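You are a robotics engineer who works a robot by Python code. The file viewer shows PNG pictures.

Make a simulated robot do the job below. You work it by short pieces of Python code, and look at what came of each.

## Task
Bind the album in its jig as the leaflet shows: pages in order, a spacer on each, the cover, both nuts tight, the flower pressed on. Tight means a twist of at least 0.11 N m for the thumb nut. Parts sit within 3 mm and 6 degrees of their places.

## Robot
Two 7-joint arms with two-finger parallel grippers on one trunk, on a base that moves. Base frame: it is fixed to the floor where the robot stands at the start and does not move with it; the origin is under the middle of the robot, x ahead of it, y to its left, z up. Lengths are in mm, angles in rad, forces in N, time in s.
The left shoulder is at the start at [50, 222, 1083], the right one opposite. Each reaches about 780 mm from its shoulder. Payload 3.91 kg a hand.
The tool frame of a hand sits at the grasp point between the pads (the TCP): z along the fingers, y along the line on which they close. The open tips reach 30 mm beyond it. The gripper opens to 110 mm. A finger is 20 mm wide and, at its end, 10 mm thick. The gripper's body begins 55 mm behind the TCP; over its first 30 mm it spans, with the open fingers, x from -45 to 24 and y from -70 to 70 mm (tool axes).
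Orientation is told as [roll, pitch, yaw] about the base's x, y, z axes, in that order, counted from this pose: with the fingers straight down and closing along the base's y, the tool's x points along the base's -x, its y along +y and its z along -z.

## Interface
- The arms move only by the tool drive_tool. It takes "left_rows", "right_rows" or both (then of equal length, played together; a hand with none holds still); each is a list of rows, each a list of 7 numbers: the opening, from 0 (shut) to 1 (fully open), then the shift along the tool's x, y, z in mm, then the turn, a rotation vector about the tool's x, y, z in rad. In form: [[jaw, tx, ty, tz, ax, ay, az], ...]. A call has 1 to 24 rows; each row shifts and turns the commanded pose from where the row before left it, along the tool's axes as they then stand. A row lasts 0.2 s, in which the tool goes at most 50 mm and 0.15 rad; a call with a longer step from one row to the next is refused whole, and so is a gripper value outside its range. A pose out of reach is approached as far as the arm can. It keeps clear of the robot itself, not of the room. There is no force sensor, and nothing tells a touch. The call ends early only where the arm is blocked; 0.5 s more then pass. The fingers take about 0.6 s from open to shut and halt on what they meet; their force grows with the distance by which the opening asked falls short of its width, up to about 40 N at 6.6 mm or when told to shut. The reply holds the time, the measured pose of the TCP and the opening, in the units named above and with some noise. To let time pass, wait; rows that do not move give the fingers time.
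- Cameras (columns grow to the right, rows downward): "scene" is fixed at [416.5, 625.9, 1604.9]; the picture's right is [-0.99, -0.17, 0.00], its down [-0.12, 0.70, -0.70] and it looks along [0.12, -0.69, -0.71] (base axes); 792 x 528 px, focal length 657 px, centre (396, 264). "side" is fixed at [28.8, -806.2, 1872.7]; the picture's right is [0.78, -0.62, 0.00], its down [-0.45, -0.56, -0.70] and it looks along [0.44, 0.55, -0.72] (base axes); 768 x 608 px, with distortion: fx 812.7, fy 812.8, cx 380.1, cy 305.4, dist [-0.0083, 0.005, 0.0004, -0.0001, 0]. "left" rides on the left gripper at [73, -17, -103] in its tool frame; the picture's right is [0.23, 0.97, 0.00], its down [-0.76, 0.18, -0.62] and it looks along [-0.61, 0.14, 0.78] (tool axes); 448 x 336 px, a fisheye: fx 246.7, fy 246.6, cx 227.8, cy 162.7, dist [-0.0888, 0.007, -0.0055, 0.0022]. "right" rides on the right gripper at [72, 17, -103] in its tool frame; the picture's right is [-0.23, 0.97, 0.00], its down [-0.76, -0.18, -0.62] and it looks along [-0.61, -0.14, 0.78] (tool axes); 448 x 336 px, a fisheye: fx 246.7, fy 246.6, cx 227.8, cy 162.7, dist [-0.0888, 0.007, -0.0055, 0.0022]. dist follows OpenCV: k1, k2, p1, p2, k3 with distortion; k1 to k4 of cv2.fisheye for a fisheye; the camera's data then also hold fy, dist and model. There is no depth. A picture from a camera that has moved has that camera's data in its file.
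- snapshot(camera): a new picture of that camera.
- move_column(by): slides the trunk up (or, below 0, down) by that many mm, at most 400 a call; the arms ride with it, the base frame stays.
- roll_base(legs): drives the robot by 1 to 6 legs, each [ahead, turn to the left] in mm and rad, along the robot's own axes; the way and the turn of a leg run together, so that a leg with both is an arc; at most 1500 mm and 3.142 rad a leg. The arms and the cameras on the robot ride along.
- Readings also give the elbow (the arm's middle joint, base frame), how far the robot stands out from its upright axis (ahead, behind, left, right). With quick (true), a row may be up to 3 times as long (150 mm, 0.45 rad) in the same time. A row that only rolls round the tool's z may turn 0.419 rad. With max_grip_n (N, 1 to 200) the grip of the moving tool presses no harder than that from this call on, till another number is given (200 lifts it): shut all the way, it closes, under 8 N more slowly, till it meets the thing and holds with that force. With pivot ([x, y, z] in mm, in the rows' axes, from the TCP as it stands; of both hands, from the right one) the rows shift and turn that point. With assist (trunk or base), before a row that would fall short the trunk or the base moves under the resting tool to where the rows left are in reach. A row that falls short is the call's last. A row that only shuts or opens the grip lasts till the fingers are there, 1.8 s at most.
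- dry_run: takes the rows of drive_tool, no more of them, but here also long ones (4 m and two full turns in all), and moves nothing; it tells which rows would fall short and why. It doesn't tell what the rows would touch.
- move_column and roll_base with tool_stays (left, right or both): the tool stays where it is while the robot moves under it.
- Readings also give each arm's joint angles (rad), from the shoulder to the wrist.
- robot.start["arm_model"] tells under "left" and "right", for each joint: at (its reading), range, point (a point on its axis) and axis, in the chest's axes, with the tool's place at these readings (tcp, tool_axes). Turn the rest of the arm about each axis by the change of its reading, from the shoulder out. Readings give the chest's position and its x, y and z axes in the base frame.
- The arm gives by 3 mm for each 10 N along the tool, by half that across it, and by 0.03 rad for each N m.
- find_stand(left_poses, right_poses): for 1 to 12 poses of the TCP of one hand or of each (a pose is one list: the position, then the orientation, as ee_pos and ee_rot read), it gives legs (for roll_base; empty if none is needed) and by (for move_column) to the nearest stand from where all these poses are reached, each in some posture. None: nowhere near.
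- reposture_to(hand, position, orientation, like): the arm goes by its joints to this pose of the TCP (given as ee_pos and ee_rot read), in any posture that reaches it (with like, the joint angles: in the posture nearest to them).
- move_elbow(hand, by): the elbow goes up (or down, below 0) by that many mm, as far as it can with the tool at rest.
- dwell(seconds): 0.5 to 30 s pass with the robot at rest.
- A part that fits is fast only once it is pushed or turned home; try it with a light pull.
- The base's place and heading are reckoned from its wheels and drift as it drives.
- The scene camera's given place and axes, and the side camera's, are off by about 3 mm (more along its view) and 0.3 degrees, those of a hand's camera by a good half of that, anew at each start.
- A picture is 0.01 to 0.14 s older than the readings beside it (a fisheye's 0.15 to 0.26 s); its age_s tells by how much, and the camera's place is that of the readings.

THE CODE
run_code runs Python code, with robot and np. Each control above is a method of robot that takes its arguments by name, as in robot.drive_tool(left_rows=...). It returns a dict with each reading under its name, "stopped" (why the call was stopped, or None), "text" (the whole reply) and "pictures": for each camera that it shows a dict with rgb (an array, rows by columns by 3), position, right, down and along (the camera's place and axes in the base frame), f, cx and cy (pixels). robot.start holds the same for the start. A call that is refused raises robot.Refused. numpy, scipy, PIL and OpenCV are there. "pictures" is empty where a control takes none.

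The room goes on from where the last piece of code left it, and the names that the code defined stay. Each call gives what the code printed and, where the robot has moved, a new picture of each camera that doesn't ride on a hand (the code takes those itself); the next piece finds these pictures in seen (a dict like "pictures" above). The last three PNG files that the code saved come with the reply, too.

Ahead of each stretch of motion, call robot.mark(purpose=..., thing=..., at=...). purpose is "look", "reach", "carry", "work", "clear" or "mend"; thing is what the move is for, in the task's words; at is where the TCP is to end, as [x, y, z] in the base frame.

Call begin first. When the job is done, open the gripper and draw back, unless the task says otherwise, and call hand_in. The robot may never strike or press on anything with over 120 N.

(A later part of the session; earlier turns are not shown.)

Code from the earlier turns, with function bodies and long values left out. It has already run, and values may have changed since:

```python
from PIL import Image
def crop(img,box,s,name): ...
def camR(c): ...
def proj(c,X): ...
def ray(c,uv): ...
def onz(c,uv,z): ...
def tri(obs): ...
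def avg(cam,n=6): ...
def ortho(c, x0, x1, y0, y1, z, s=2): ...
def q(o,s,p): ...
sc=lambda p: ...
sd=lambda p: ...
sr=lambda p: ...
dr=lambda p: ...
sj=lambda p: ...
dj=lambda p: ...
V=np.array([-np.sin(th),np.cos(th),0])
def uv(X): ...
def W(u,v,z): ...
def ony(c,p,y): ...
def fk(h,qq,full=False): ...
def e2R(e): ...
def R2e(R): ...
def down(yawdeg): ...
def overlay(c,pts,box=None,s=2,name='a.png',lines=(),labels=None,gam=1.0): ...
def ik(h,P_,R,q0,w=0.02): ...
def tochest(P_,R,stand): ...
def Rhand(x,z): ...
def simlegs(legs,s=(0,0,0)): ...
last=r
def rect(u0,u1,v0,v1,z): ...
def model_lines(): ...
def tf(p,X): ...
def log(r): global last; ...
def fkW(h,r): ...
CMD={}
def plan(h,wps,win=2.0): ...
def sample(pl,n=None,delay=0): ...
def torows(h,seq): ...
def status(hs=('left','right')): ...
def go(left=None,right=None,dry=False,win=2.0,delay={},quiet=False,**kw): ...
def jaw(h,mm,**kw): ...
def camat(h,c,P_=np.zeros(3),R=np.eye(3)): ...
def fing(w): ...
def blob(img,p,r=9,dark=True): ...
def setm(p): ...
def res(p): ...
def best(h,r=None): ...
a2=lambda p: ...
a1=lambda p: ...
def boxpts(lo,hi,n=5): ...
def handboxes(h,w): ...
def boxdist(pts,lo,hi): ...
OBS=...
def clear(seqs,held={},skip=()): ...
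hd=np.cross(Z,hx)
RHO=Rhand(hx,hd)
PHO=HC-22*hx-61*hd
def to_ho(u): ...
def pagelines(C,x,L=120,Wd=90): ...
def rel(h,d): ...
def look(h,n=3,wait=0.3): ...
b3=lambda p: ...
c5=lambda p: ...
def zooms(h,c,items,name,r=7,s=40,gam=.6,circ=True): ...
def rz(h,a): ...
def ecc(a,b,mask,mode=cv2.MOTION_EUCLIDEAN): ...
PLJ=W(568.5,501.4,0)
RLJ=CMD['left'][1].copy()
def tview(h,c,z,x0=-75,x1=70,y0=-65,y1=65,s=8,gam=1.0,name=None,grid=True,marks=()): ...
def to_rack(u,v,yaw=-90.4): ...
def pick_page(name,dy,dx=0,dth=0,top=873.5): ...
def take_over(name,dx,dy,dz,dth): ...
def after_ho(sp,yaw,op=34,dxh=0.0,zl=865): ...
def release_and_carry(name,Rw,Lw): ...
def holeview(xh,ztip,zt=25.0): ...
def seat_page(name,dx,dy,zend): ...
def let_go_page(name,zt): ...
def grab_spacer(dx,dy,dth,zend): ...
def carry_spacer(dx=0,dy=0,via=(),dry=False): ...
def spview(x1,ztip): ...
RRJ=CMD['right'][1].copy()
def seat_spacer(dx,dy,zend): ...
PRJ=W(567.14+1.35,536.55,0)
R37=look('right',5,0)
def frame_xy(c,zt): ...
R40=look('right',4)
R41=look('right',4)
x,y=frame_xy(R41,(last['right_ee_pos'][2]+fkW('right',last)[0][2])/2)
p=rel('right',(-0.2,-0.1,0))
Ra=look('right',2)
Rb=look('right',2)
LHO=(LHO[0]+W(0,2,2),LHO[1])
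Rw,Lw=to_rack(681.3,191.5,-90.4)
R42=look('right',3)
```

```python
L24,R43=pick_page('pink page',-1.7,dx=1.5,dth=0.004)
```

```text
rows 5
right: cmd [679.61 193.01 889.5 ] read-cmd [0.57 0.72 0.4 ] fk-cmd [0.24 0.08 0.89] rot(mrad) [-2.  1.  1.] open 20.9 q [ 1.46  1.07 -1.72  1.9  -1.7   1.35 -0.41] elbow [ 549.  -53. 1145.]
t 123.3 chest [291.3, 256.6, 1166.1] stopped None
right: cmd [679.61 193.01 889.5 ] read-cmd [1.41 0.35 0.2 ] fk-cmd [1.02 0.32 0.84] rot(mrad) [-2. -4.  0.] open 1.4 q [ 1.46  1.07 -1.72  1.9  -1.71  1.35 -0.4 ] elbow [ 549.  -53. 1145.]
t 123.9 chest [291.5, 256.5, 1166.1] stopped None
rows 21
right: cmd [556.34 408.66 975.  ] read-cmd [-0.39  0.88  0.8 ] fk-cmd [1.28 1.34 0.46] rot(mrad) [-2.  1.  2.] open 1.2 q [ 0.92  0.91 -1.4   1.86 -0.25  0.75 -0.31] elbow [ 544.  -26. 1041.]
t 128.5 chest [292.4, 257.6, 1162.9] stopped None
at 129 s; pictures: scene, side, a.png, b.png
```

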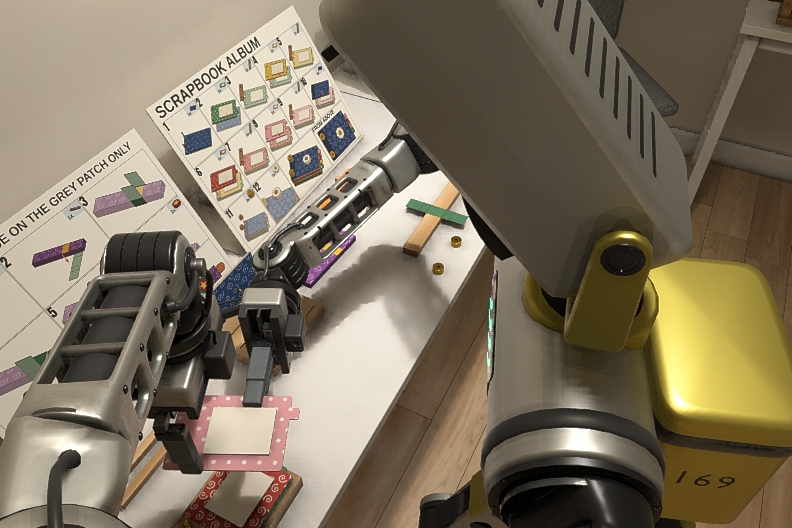

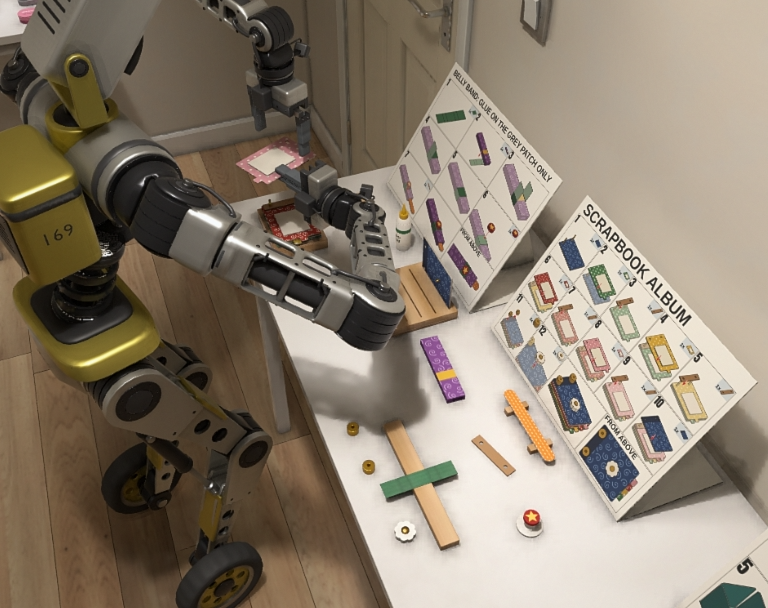

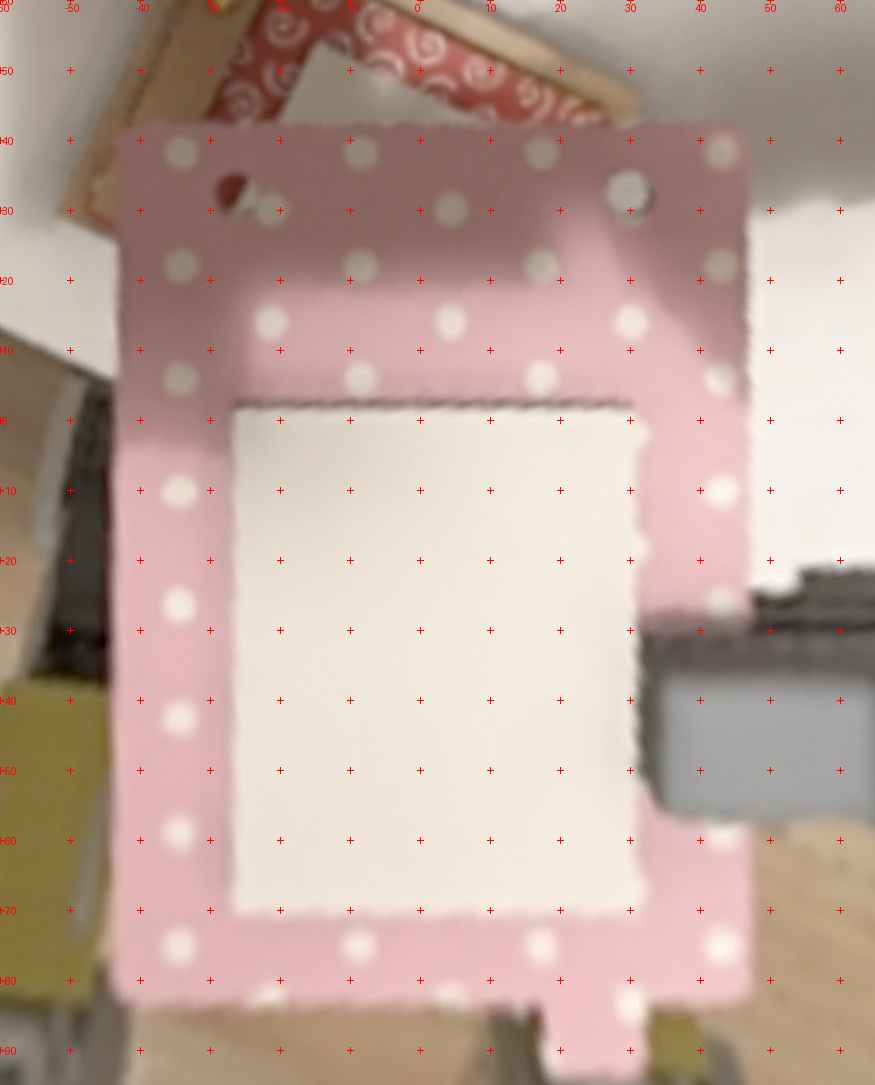

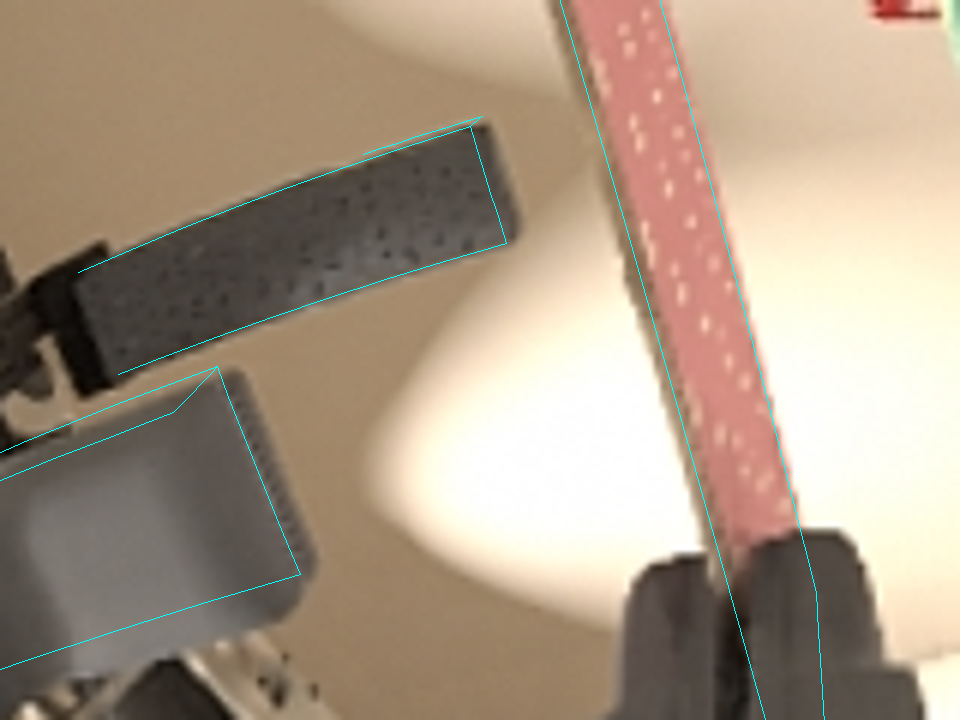

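```python
L25,R44=take_over('pink page',-1.2,1.2,34.7,0.0)
zooms('left',L25,[(34.5,-27.9,25,3.1),(34.5,27.8,25,3.1)],'c.png',s=30)
def after_hoD(dxh):
    Rw=[(PHO-45*hd,RHO,24,30),(W(590,225,950),down(-85),34,42,0.149),(W(690,-120,905),down(-74.5),34,49),(W(704,-150,850),None,34,35)]
    pj=PLJ+dxh*V+W(-0.9,-0.5,0)
    Lw=[(W(567,484,965),down(228),None,32),(pj+[0,0,885],RLJ,None,28),(pj+[0,0,865],RLJ,None,9)]
    return Rw,Lw
Rw,Lw=after_hoD(0.5)
sq=go(left=Lw,right=Rw,dry=True,delay={'left':8}); clear({h:s_[3:] for h,s_ in sq.items()},held={'left':((-88,-45,23),(45,45,27))},skip=('table','posts'))
```

```text
rows 5
left: cmd [ 566.03  476.96 1003.  ] read-cmd [0.42 0.52 0.4 ] fk-cmd [-0.65  1.46  0.07] rot(mrad) [-1.  0. -1.] open 98.9 q [ 1.98  0.3  -1.94  1.81 -1.23  1.26  1.5 ] elbow [ 415.  708. 1276.]
t 130.1 chest [291.0, 258.8, 1165.6] stopped None
left: cmd [ 566.03  476.96 1003.  ] read-cmd [-0.25 -0.   -0.9 ] fk-cmd [-1.05  2.49 -0.47] rot(mrad) [ 1. -0. -1.] open 89.1 q [ 1.98  0.3  -1.95  1.81 -1.23  1.26  1.5 ] elbow [ 415.  710. 1275.]
t 130.9 chest [291.0, 258.8, 1165.6] stopped None
rows 26
every row is in reach
{}
at 131 s; pictures: scene, side, a.png, b.png, c.png
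```

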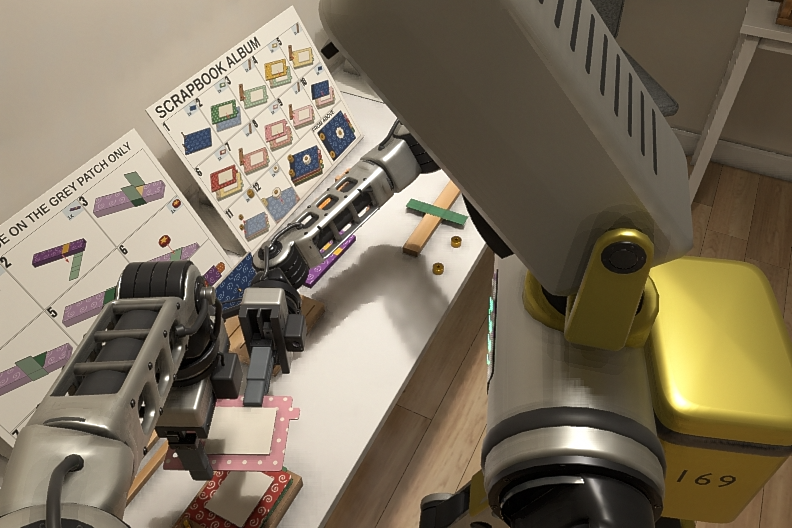

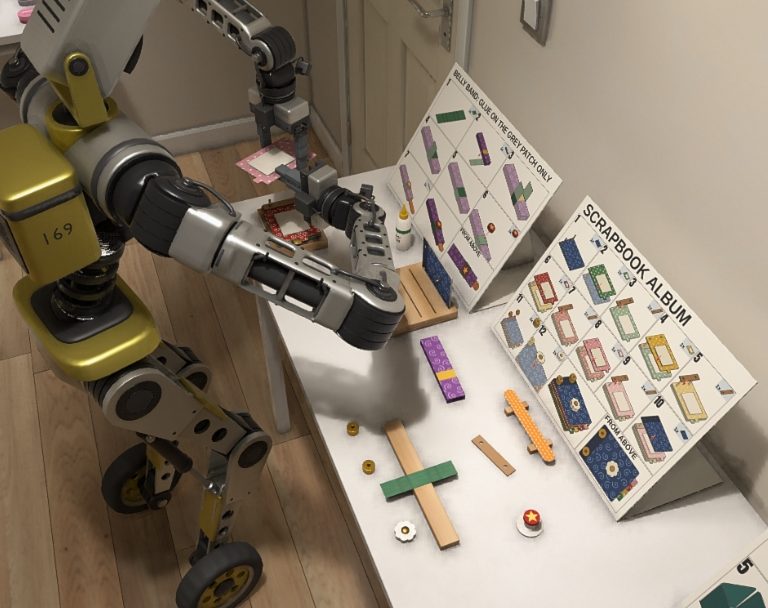

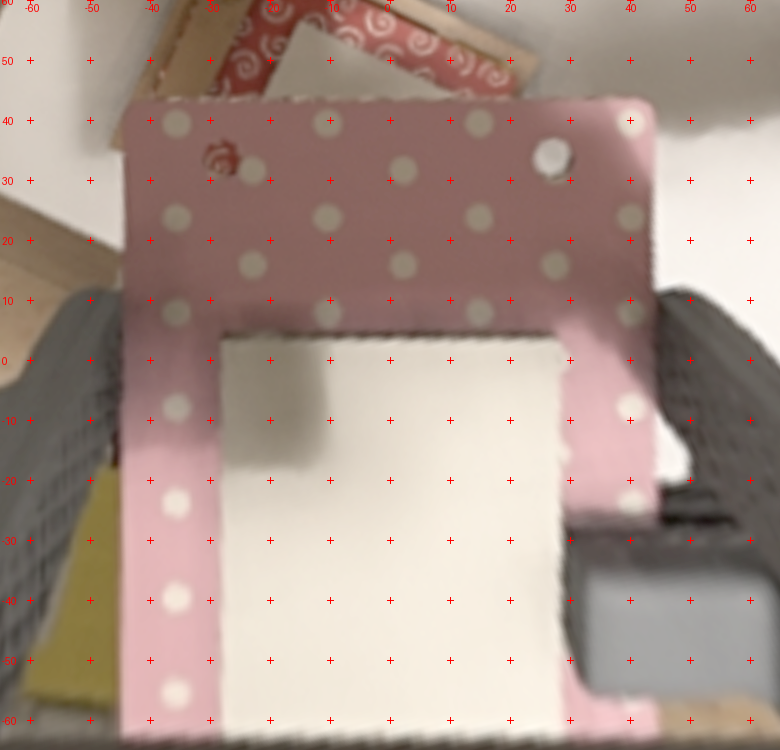

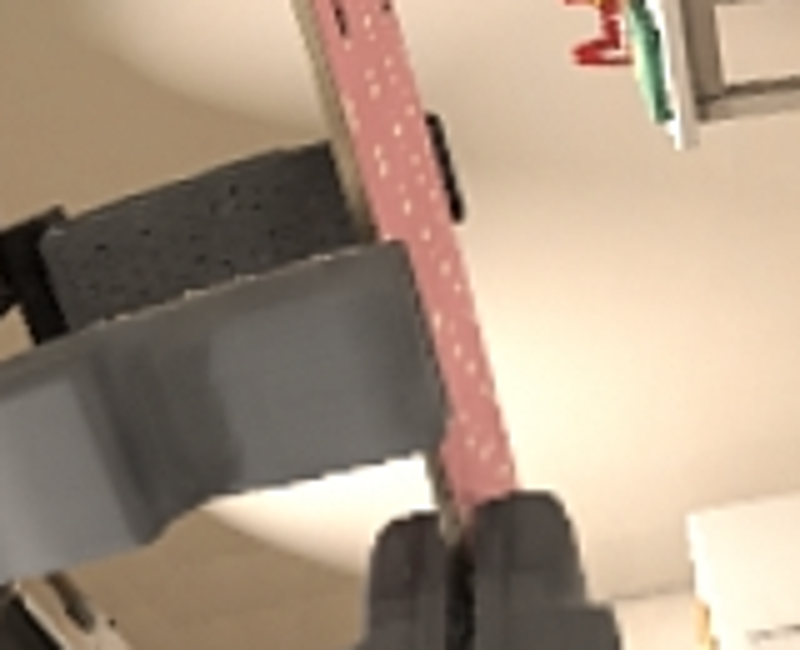

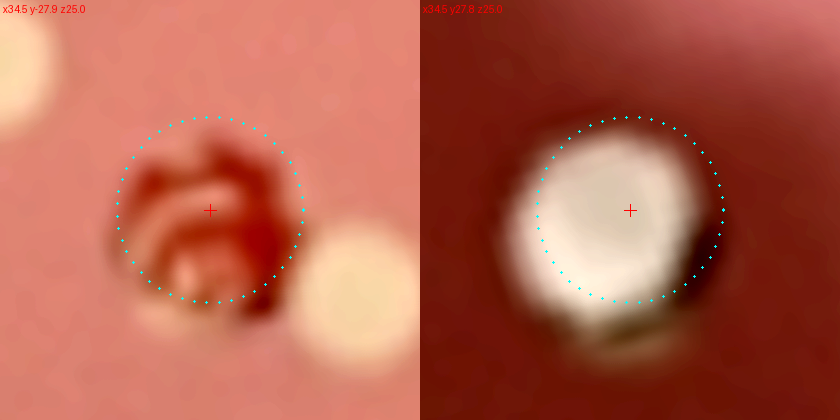

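```python
pj=PLJ+1.7*V+W(-0.9,-0.5,0)
Rw=[(PHO-45*hd,RHO,24,38),(W(610,150,955),down(-83),34,48,0.149),(W(700,-135,890),down(-74.5),34,49),(W(704,-150,850),None,34,38)]
Lw=[(W(567,484,965),down(228),None,32),(pj+[0,0,885],RLJ,None,28),(pj+[0,0,866.5],RLJ,None,9)]
sq=go(left=Lw,right=Rw,dry=True,delay={'left':8}); clear({h:s_[3:] for h,s_ in sq.items()},held={'left':((-88,-45,23),(45,45,27))},skip=('table','posts'))
```

```text
rows 24
every row is in reach
{}
at 131 s; pictures: scene, side
```

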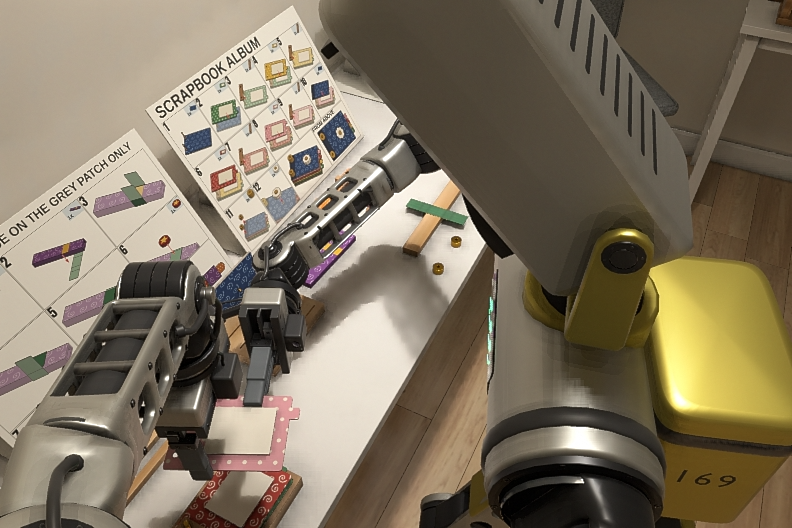

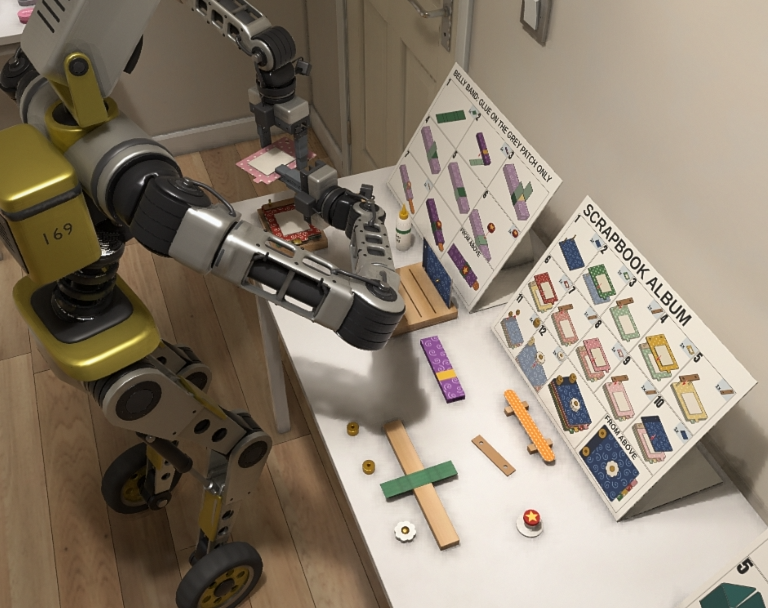

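```python
release_and_carry('pink page',Rw,Lw)
L26=holeview(33.3,31.5,26.5)
```

```text
right: cmd [556.34 408.66 975.  ] read-cmd [-0.39  0.57  1.1 ] fk-cmd [-0.85  1.54  1.33] rot(mrad) [-2.  1.  2.] open 16.1 q [ 0.92  0.91 -1.4   1.86 -0.25  0.75 -0.32] elbow [ 542.  -25. 1045.]
t 131.5 chest [291.0, 258.8, 1165.6] stopped None
rows 24
left: cmd [567.6 502.6 866.5] read-cmd [1.6  1.13 0.6 ] fk-cmd [1.95 0.86 2.14] rot(mrad) [ 3. -3.  0.] open 89.1 q [ 1.82  0.24 -2.24  1.76 -1.41  0.94  2.63] elbow [ 438.  702. 1224.]
right: cmd [ 704. -150.  850.] read-cmd [-0.46  0.88  0.5 ] fk-cmd [0.19 0.73 1.48] rot(mrad) [-0.  4.  1.] open 33.6 q [ 1.16  1.54 -1.58  1.28 -1.46  1.16 -1.81] elbow [ 440. -140. 1151.]
t 136.8 chest [292.1, 257.5, 1165.7] stopped None
at 137 s; pictures: scene, side, a.png, b.png
```

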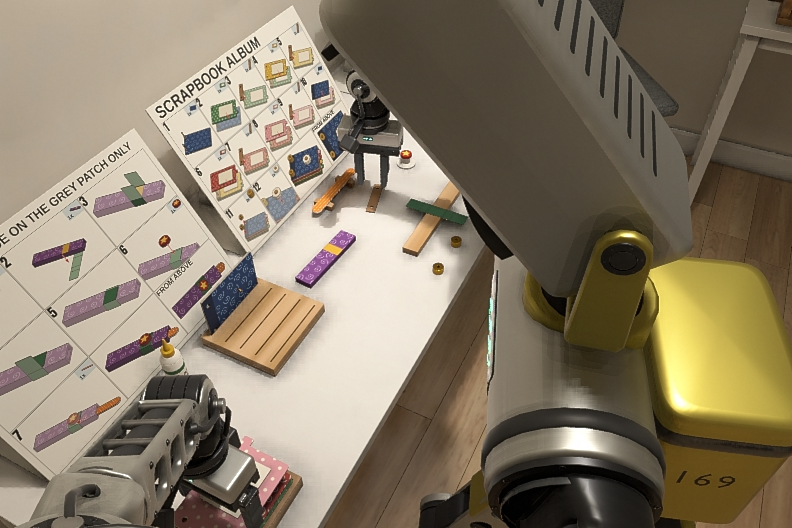

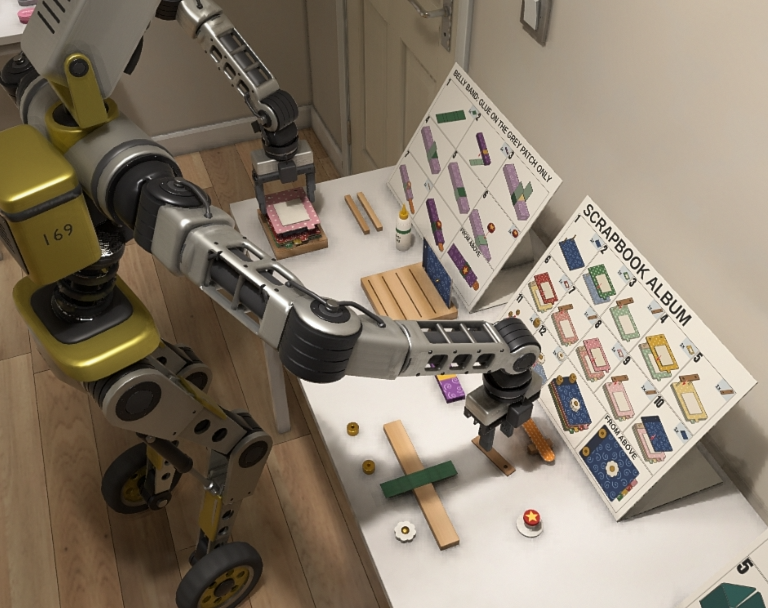

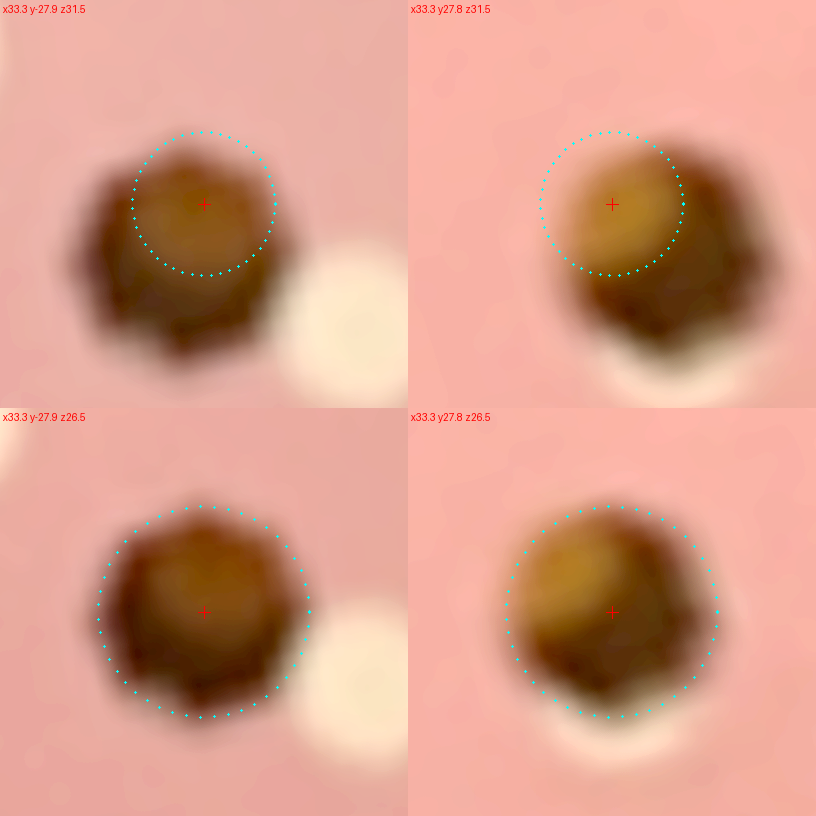

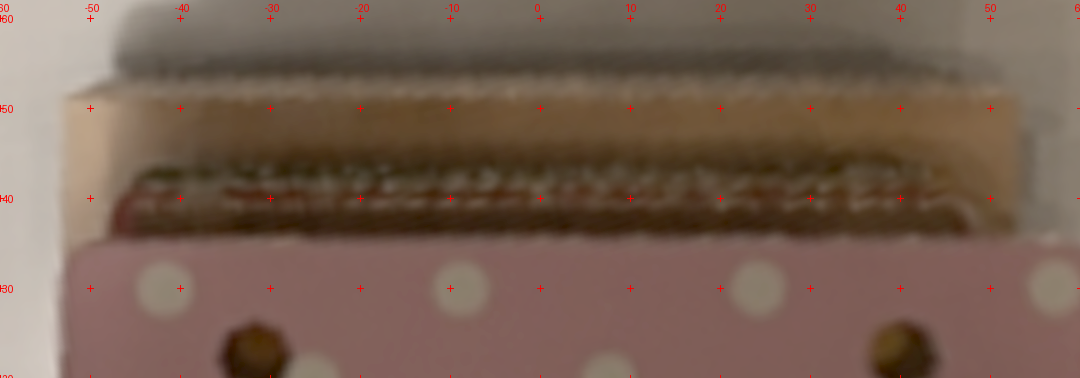

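```python
go(left=[(rel('left',(0,0,6.5)),None,None,2.5)],win=0.6)
L27=holeview(33.3,26,26.5)
```

```text
rows 4
left: cmd [567.6 502.6 860. ] read-cmd [0.28 1.67 0.2 ] fk-cmd [1.29 1.1  1.6 ] rot(mrad) [ 3. -3.  0.] open 89.1 q [ 1.81  0.23 -2.25  1.75 -1.43  0.93  2.64] elbow [ 438.  694. 1221.]
t 137.9 chest [292.2, 257.5, 1165.7] stopped None
at 138 s; pictures: scene, side, a.png, b.png
```

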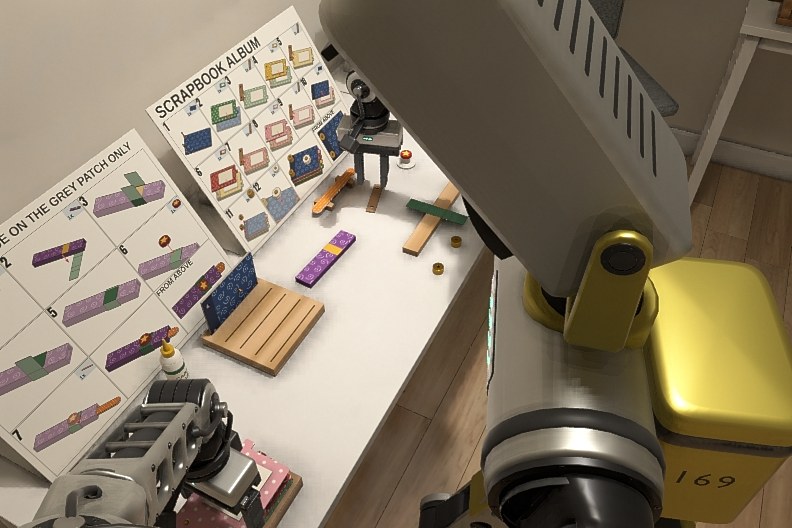

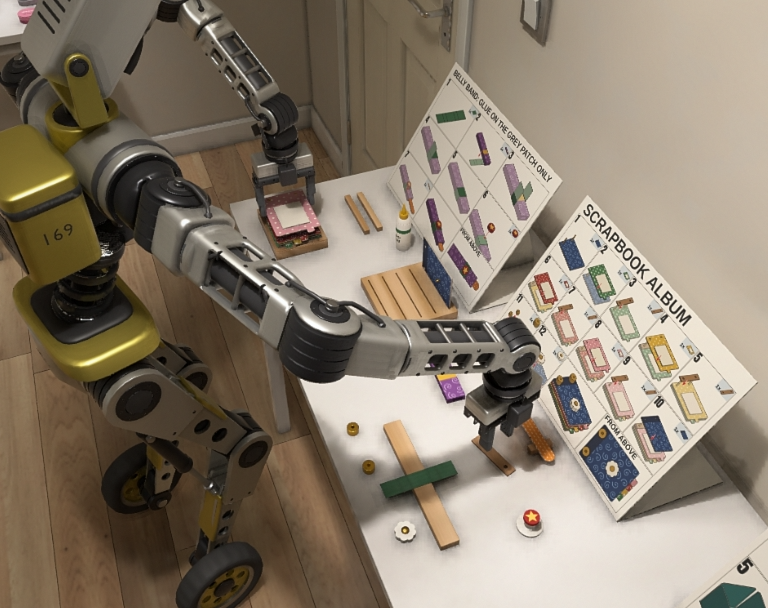

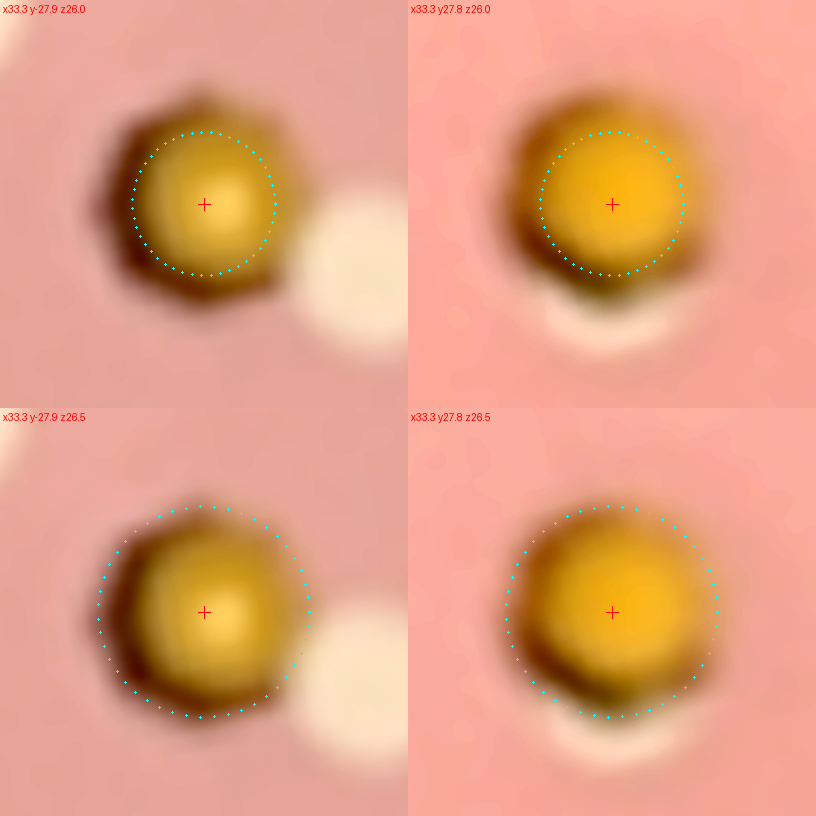

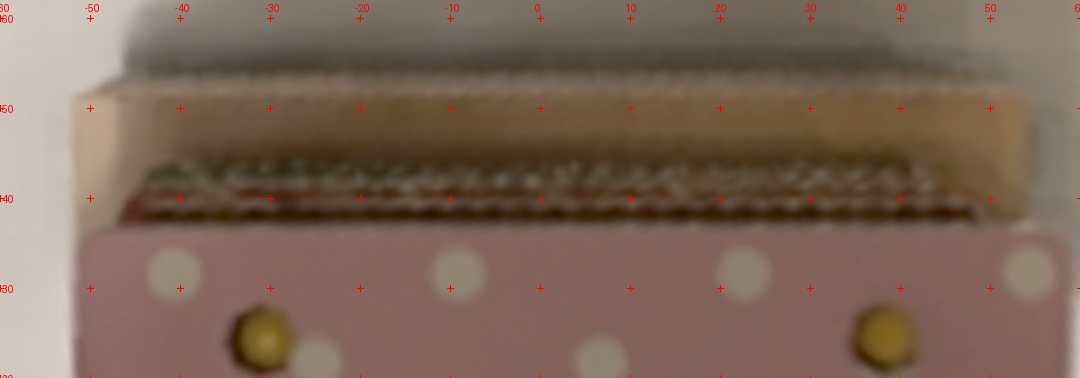

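```python
L28=seat_page('pink page',0.1,0.55,847.6)
assert last['left_ee_pos'][2]<851
L29=let_go_page('pink page',26.5)
R45=look('right',4,0)
tview('right',R45,850-782,-55,55,-40,45,9,1,'c.png')
```

```text
rows 5
left: cmd [568.15 502.69 847.6 ] read-cmd [0.96 1.32 0.4 ] fk-cmd [0.79 1.44 1.81] rot(mrad) [ 2. -3.  0.] open 89.1 q [ 1.78  0.22 -2.26  1.73 -1.44  0.91  2.64] elbow [ 442.  699. 1214.]
t 139.0 chest [292.2, 257.5, 1165.7] stopped None
left: cmd [568.15 502.69 847.6 ] read-cmd [ 1.59 -0.05 -0.4 ] fk-cmd [1.8  1.24 1.91] rot(mrad) [ 3. -3.  0.] open 102.2 q [ 1.78  0.22 -2.26  1.73 -1.44  0.91  2.64] elbow [ 443.  696. 1214.]
t 139.6 chest [292.2, 257.4, 1165.7] stopped None
at 140 s; pictures: scene, side, a.png, b.png, c.png
```

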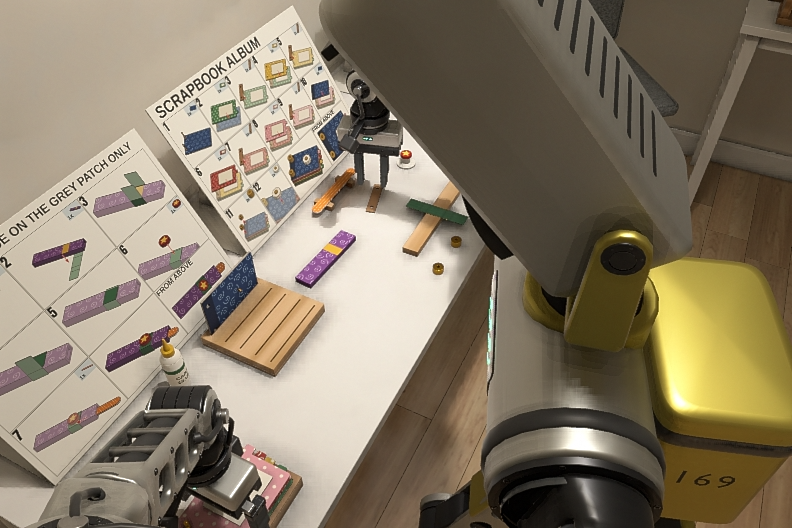

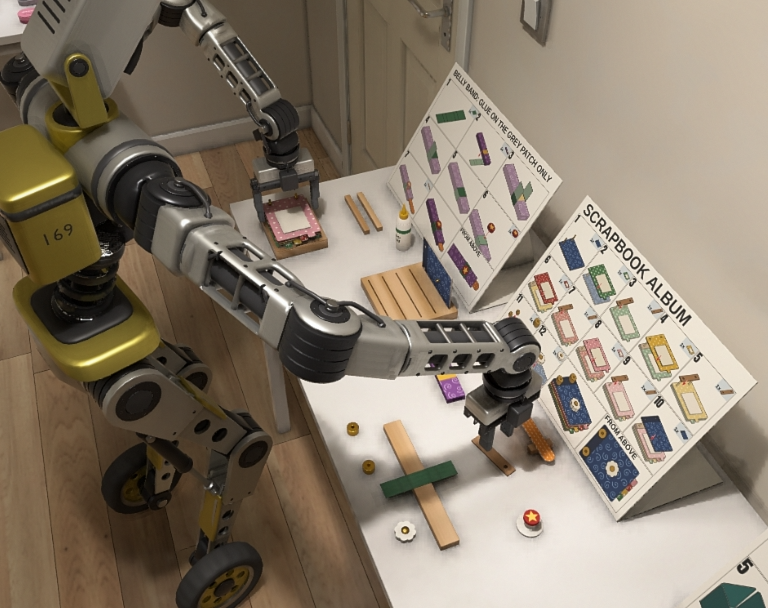

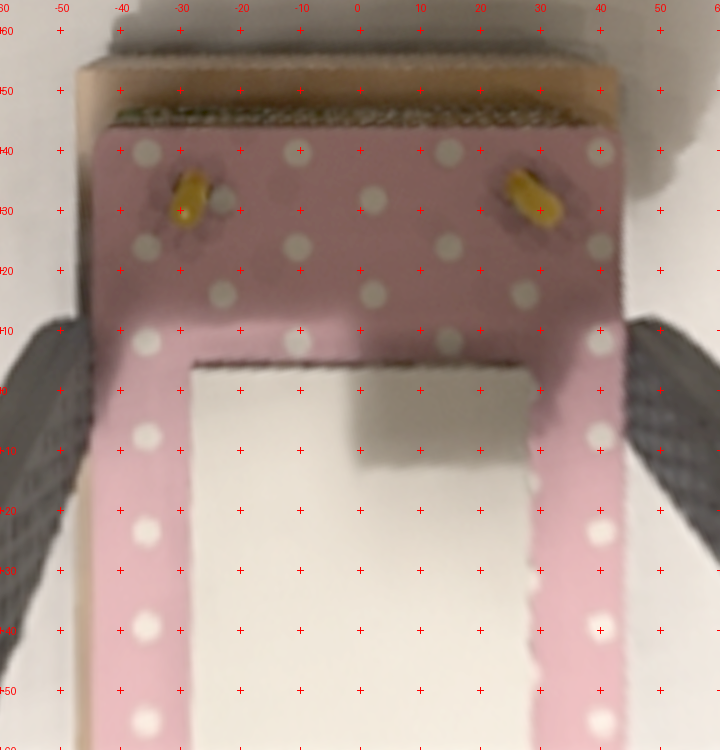

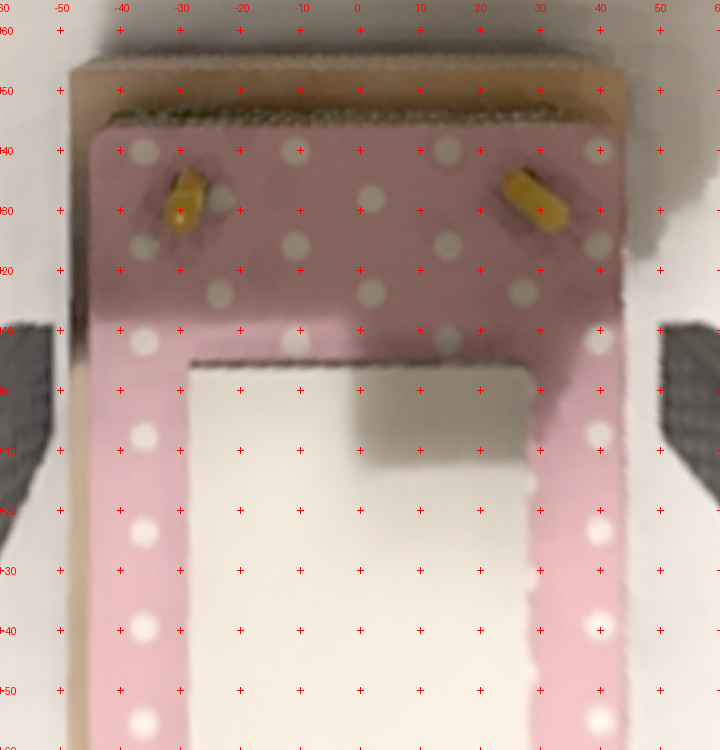

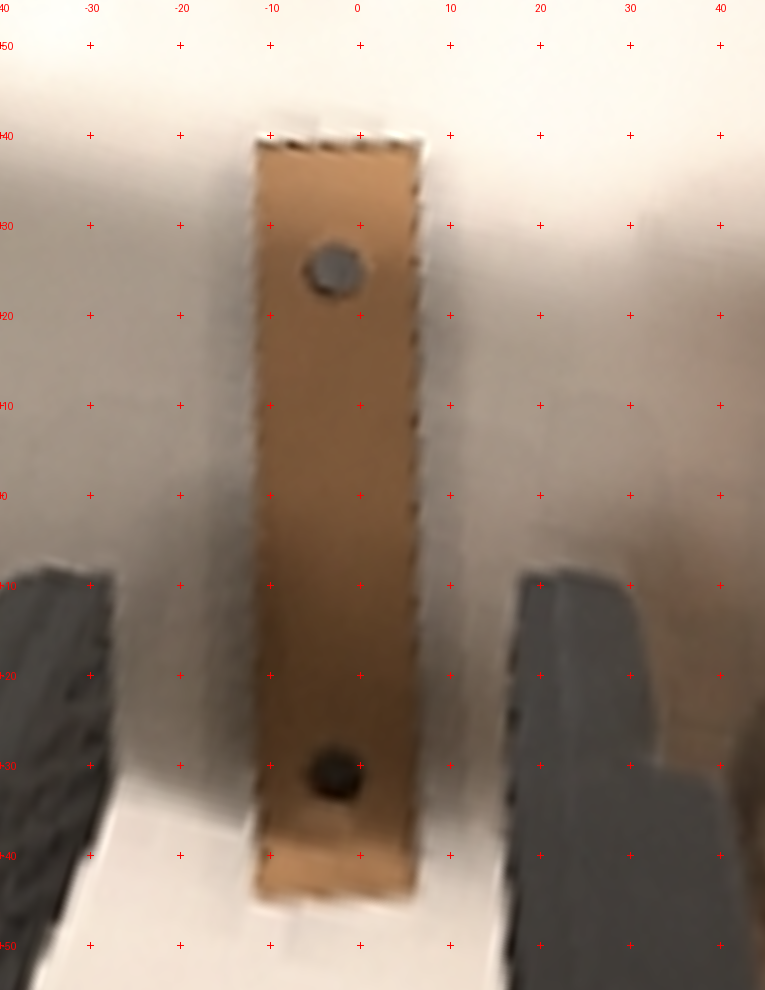

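```python
R46=grab_spacer(-2.6,-2.7,0.0,809.0)
zooms('right',R46,[(27.2,0,28,3.2),(-28.5,0,28,3.2)],'a.png',r=7,s=28,gam=.8)
def carry_spacerD(dx,dry=False):
    p0=CMD['right'][0]; pj=PRJ+RRJ@np.array([dx,0,0])
    Rw=[(p0+[0,0,12],None,None,9),(p0+W(-12,25,70),None,None,42),(W(600,160,915),down(-50),None,49),(W(568,490,895),down(-6),None,49),(pj+[0,0,880],RRJ,None,30),(pj+[0,0,866.5],RRJ,None,8)]
    if dry:
        sq=go(right=Rw,dry=True); clear(sq,held={'right':((-42,-9,27),(42,9,30))},skip=('table','posts')); return
    robot.mark(purpose='carry',thing='spacer',at=[float(x) for x in pj+[0,0,852]])
    go(right=Rw)
carry_spacerD(0,True)
```

```text
rows 10
left: cmd [ 530.  710. 1000.] read-cmd [-0.83  0.56  0.6 ] fk-cmd [-0.22  2.57  2.44] rot(mrad) [ 2. -0.  0.] open 108.9 q [ 2.1   0.94 -2.16  1.87 -1.32  1.34  1.46] elbow [ 272.  826. 1250.]
right: cmd [ 702.09 -153.23  809.  ] read-cmd [-0.21 -0.06  0.5 ] fk-cmd [-0.33  0.97  2.68] rot(mrad) [-0.  4. -1.] open 28.2 q [ 1.08  1.48 -1.63  1.2  -1.4   1.05 -1.85] elbow [ 453. -130. 1142.]
t 142.1 chest [292.1, 257.6, 1165.9] stopped None
right: cmd [ 702.09 -153.23  809.  ] read-cmd [-0.2   0.26  0.5 ] fk-cmd [-0.12  0.94  2.95] rot(mrad) [ 0.  2. -1.] open 17.2 q [ 1.08  1.48 -1.63  1.2  -1.4   1.05 -1.84] elbow [ 452. -136. 1142.]
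t 142.9 chest [292.1, 257.7, 1165.9] stopped None
rows 22
every row is in reach
{('right', 'f+', 'rack'): (18, 9), ('right', 'held', 'rack'): (13, 10)}
at 143 s; pictures: scene, side, c.png, a.png
```

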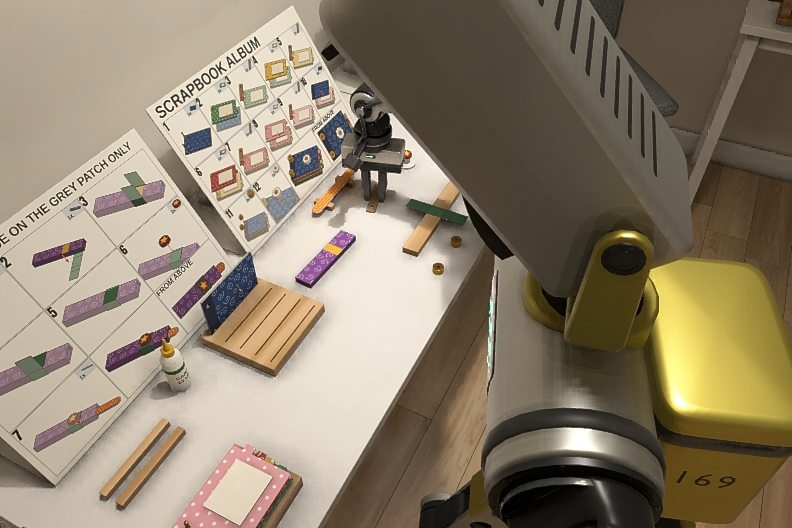

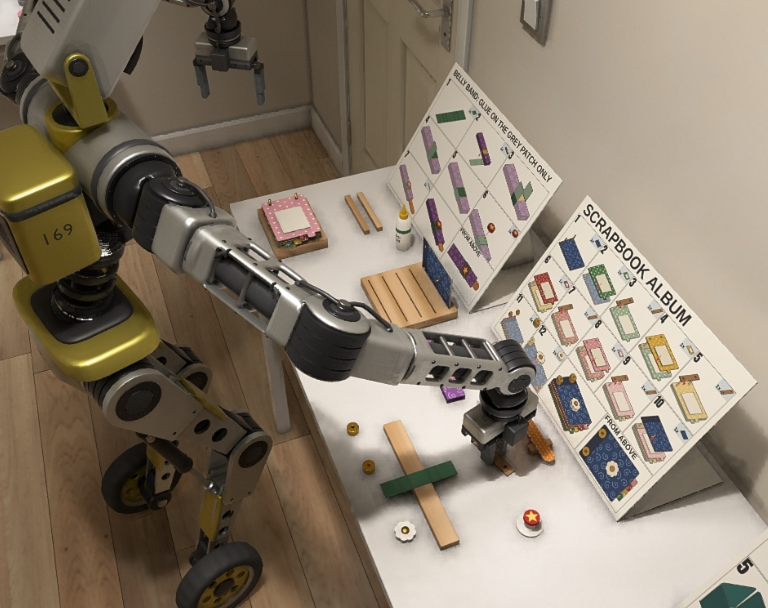

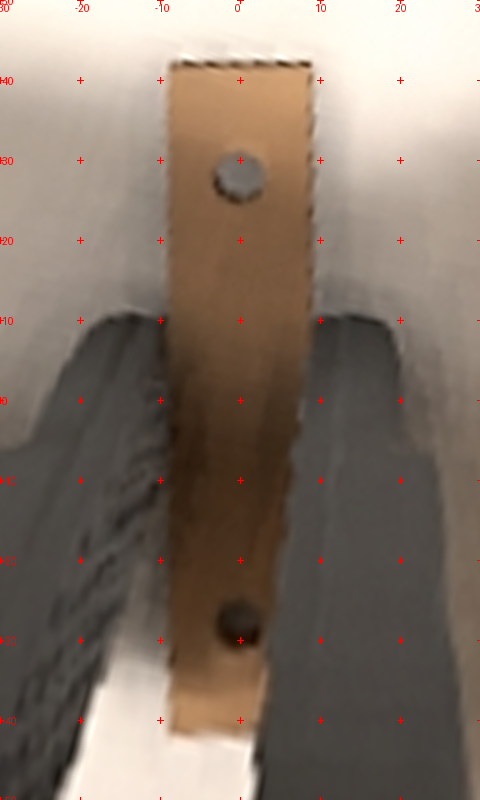

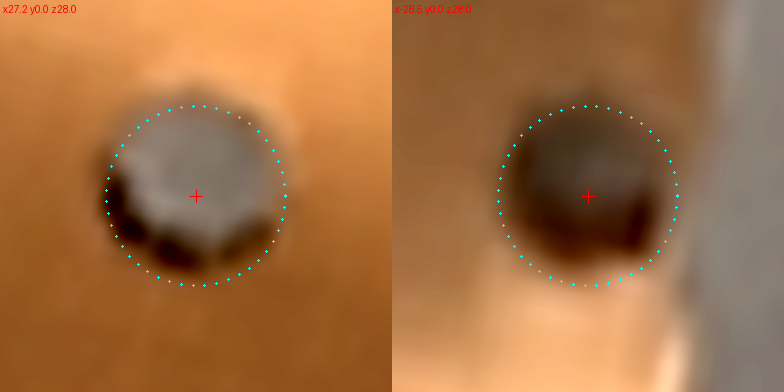

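```python
OBS['rack']=((643,142,780),(781,288,800)); OBS['cover']=((760,150,780),(772,280,874))
carry_spacerD(-0.65)
R47=spview(27.85,31.5)
x,y=frame_xy(R47,(last['right_ee_pos'][2]+fkW('right',last)[0][2])/2);print(x-27.85,y)
```

```text
rows 22
right: cmd [569.14 536.54 866.5 ] read-cmd [-2.06  0.1  -1.4 ] fk-cmd [-1.79  0.24 -1.42] rot(mrad) [ 2.  3. -1.] open 17.2 q [ 1.29 -0.02 -1.59  1.34 -1.84  1.49 -1.44] elbow [ 583.  251. 1084.]
t 147.6 chest [291.4, 256.8, 1164.8] stopped None
26.199999999999996 17.75
at 148 s; pictures: scene, side, a.png, b.png
```

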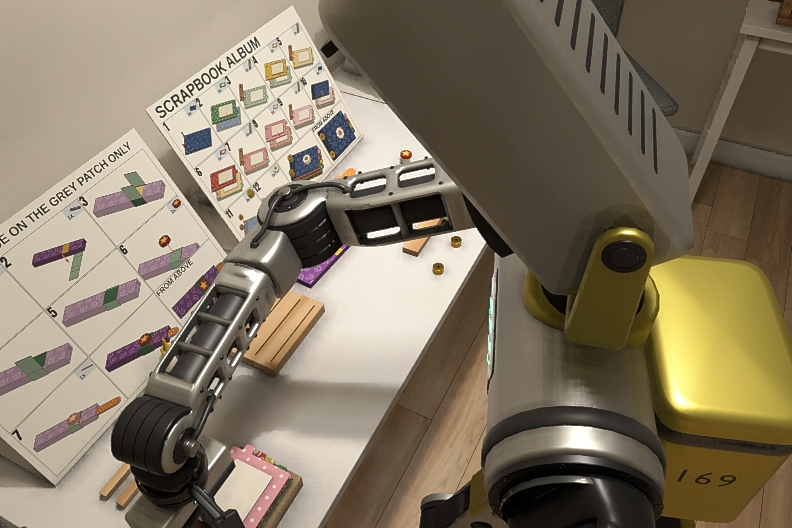

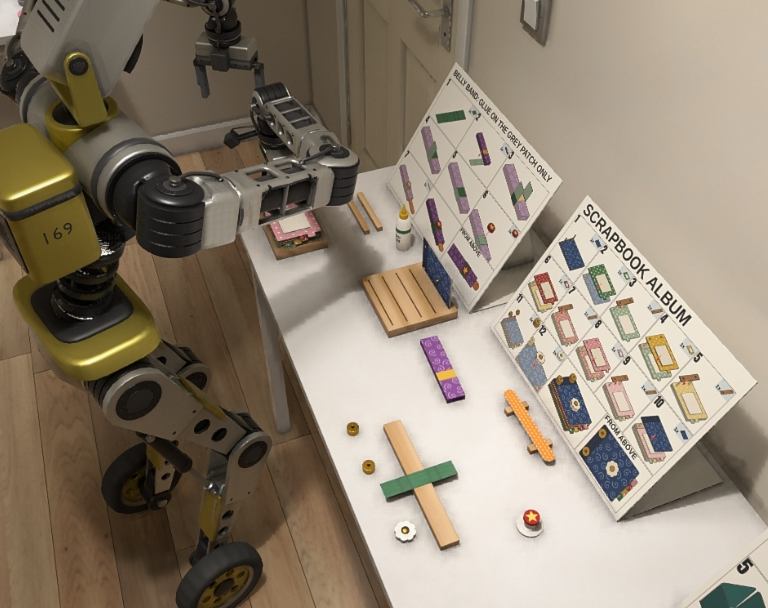

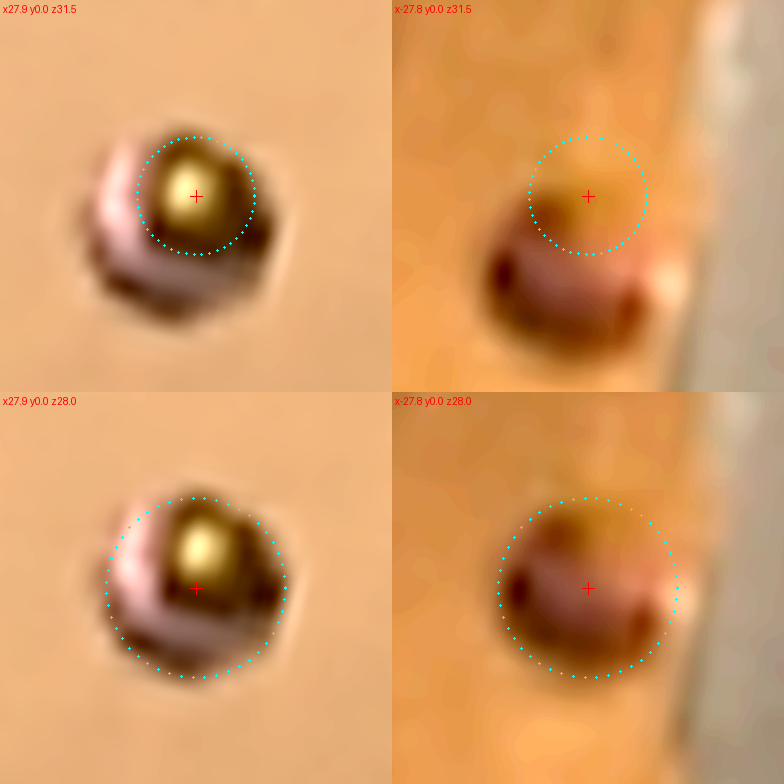

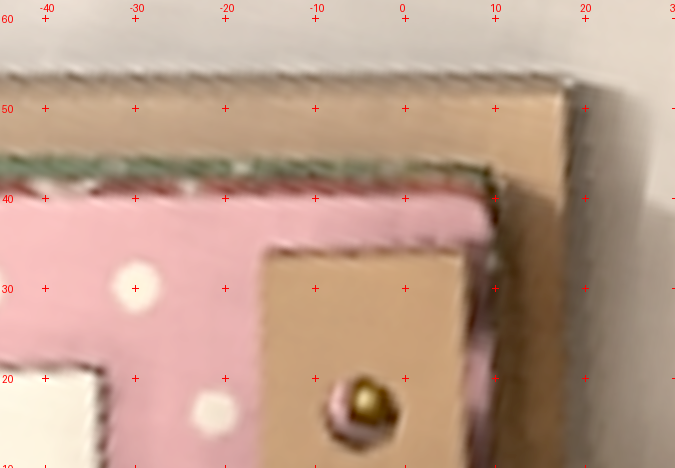

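```python
go(right=[(rel('right',(0,-0.1,5)),None,None,2)],win=0.5)
R48=spview(27.85,28)
x,y=frame_xy(R48,(last['right_ee_pos'][2]+fkW('right',last)[0][2])/2);print(x-27.85,y)
```

```text
rows 4
right: cmd [569.14 536.44 861.5 ] read-cmd [0.04 0.85 0.3 ] fk-cmd [-0.44  0.95 -0.13] rot(mrad) [ 2.  3. -1.] open 17.2 q [ 1.29 -0.03 -1.59  1.33 -1.84  1.48 -1.45] elbow [ 583.  249. 1080.]
t 148.6 chest [291.5, 256.8, 1164.8] stopped None
27.1 17.35
at 149 s; pictures: scene, side, a.png, b.png
```

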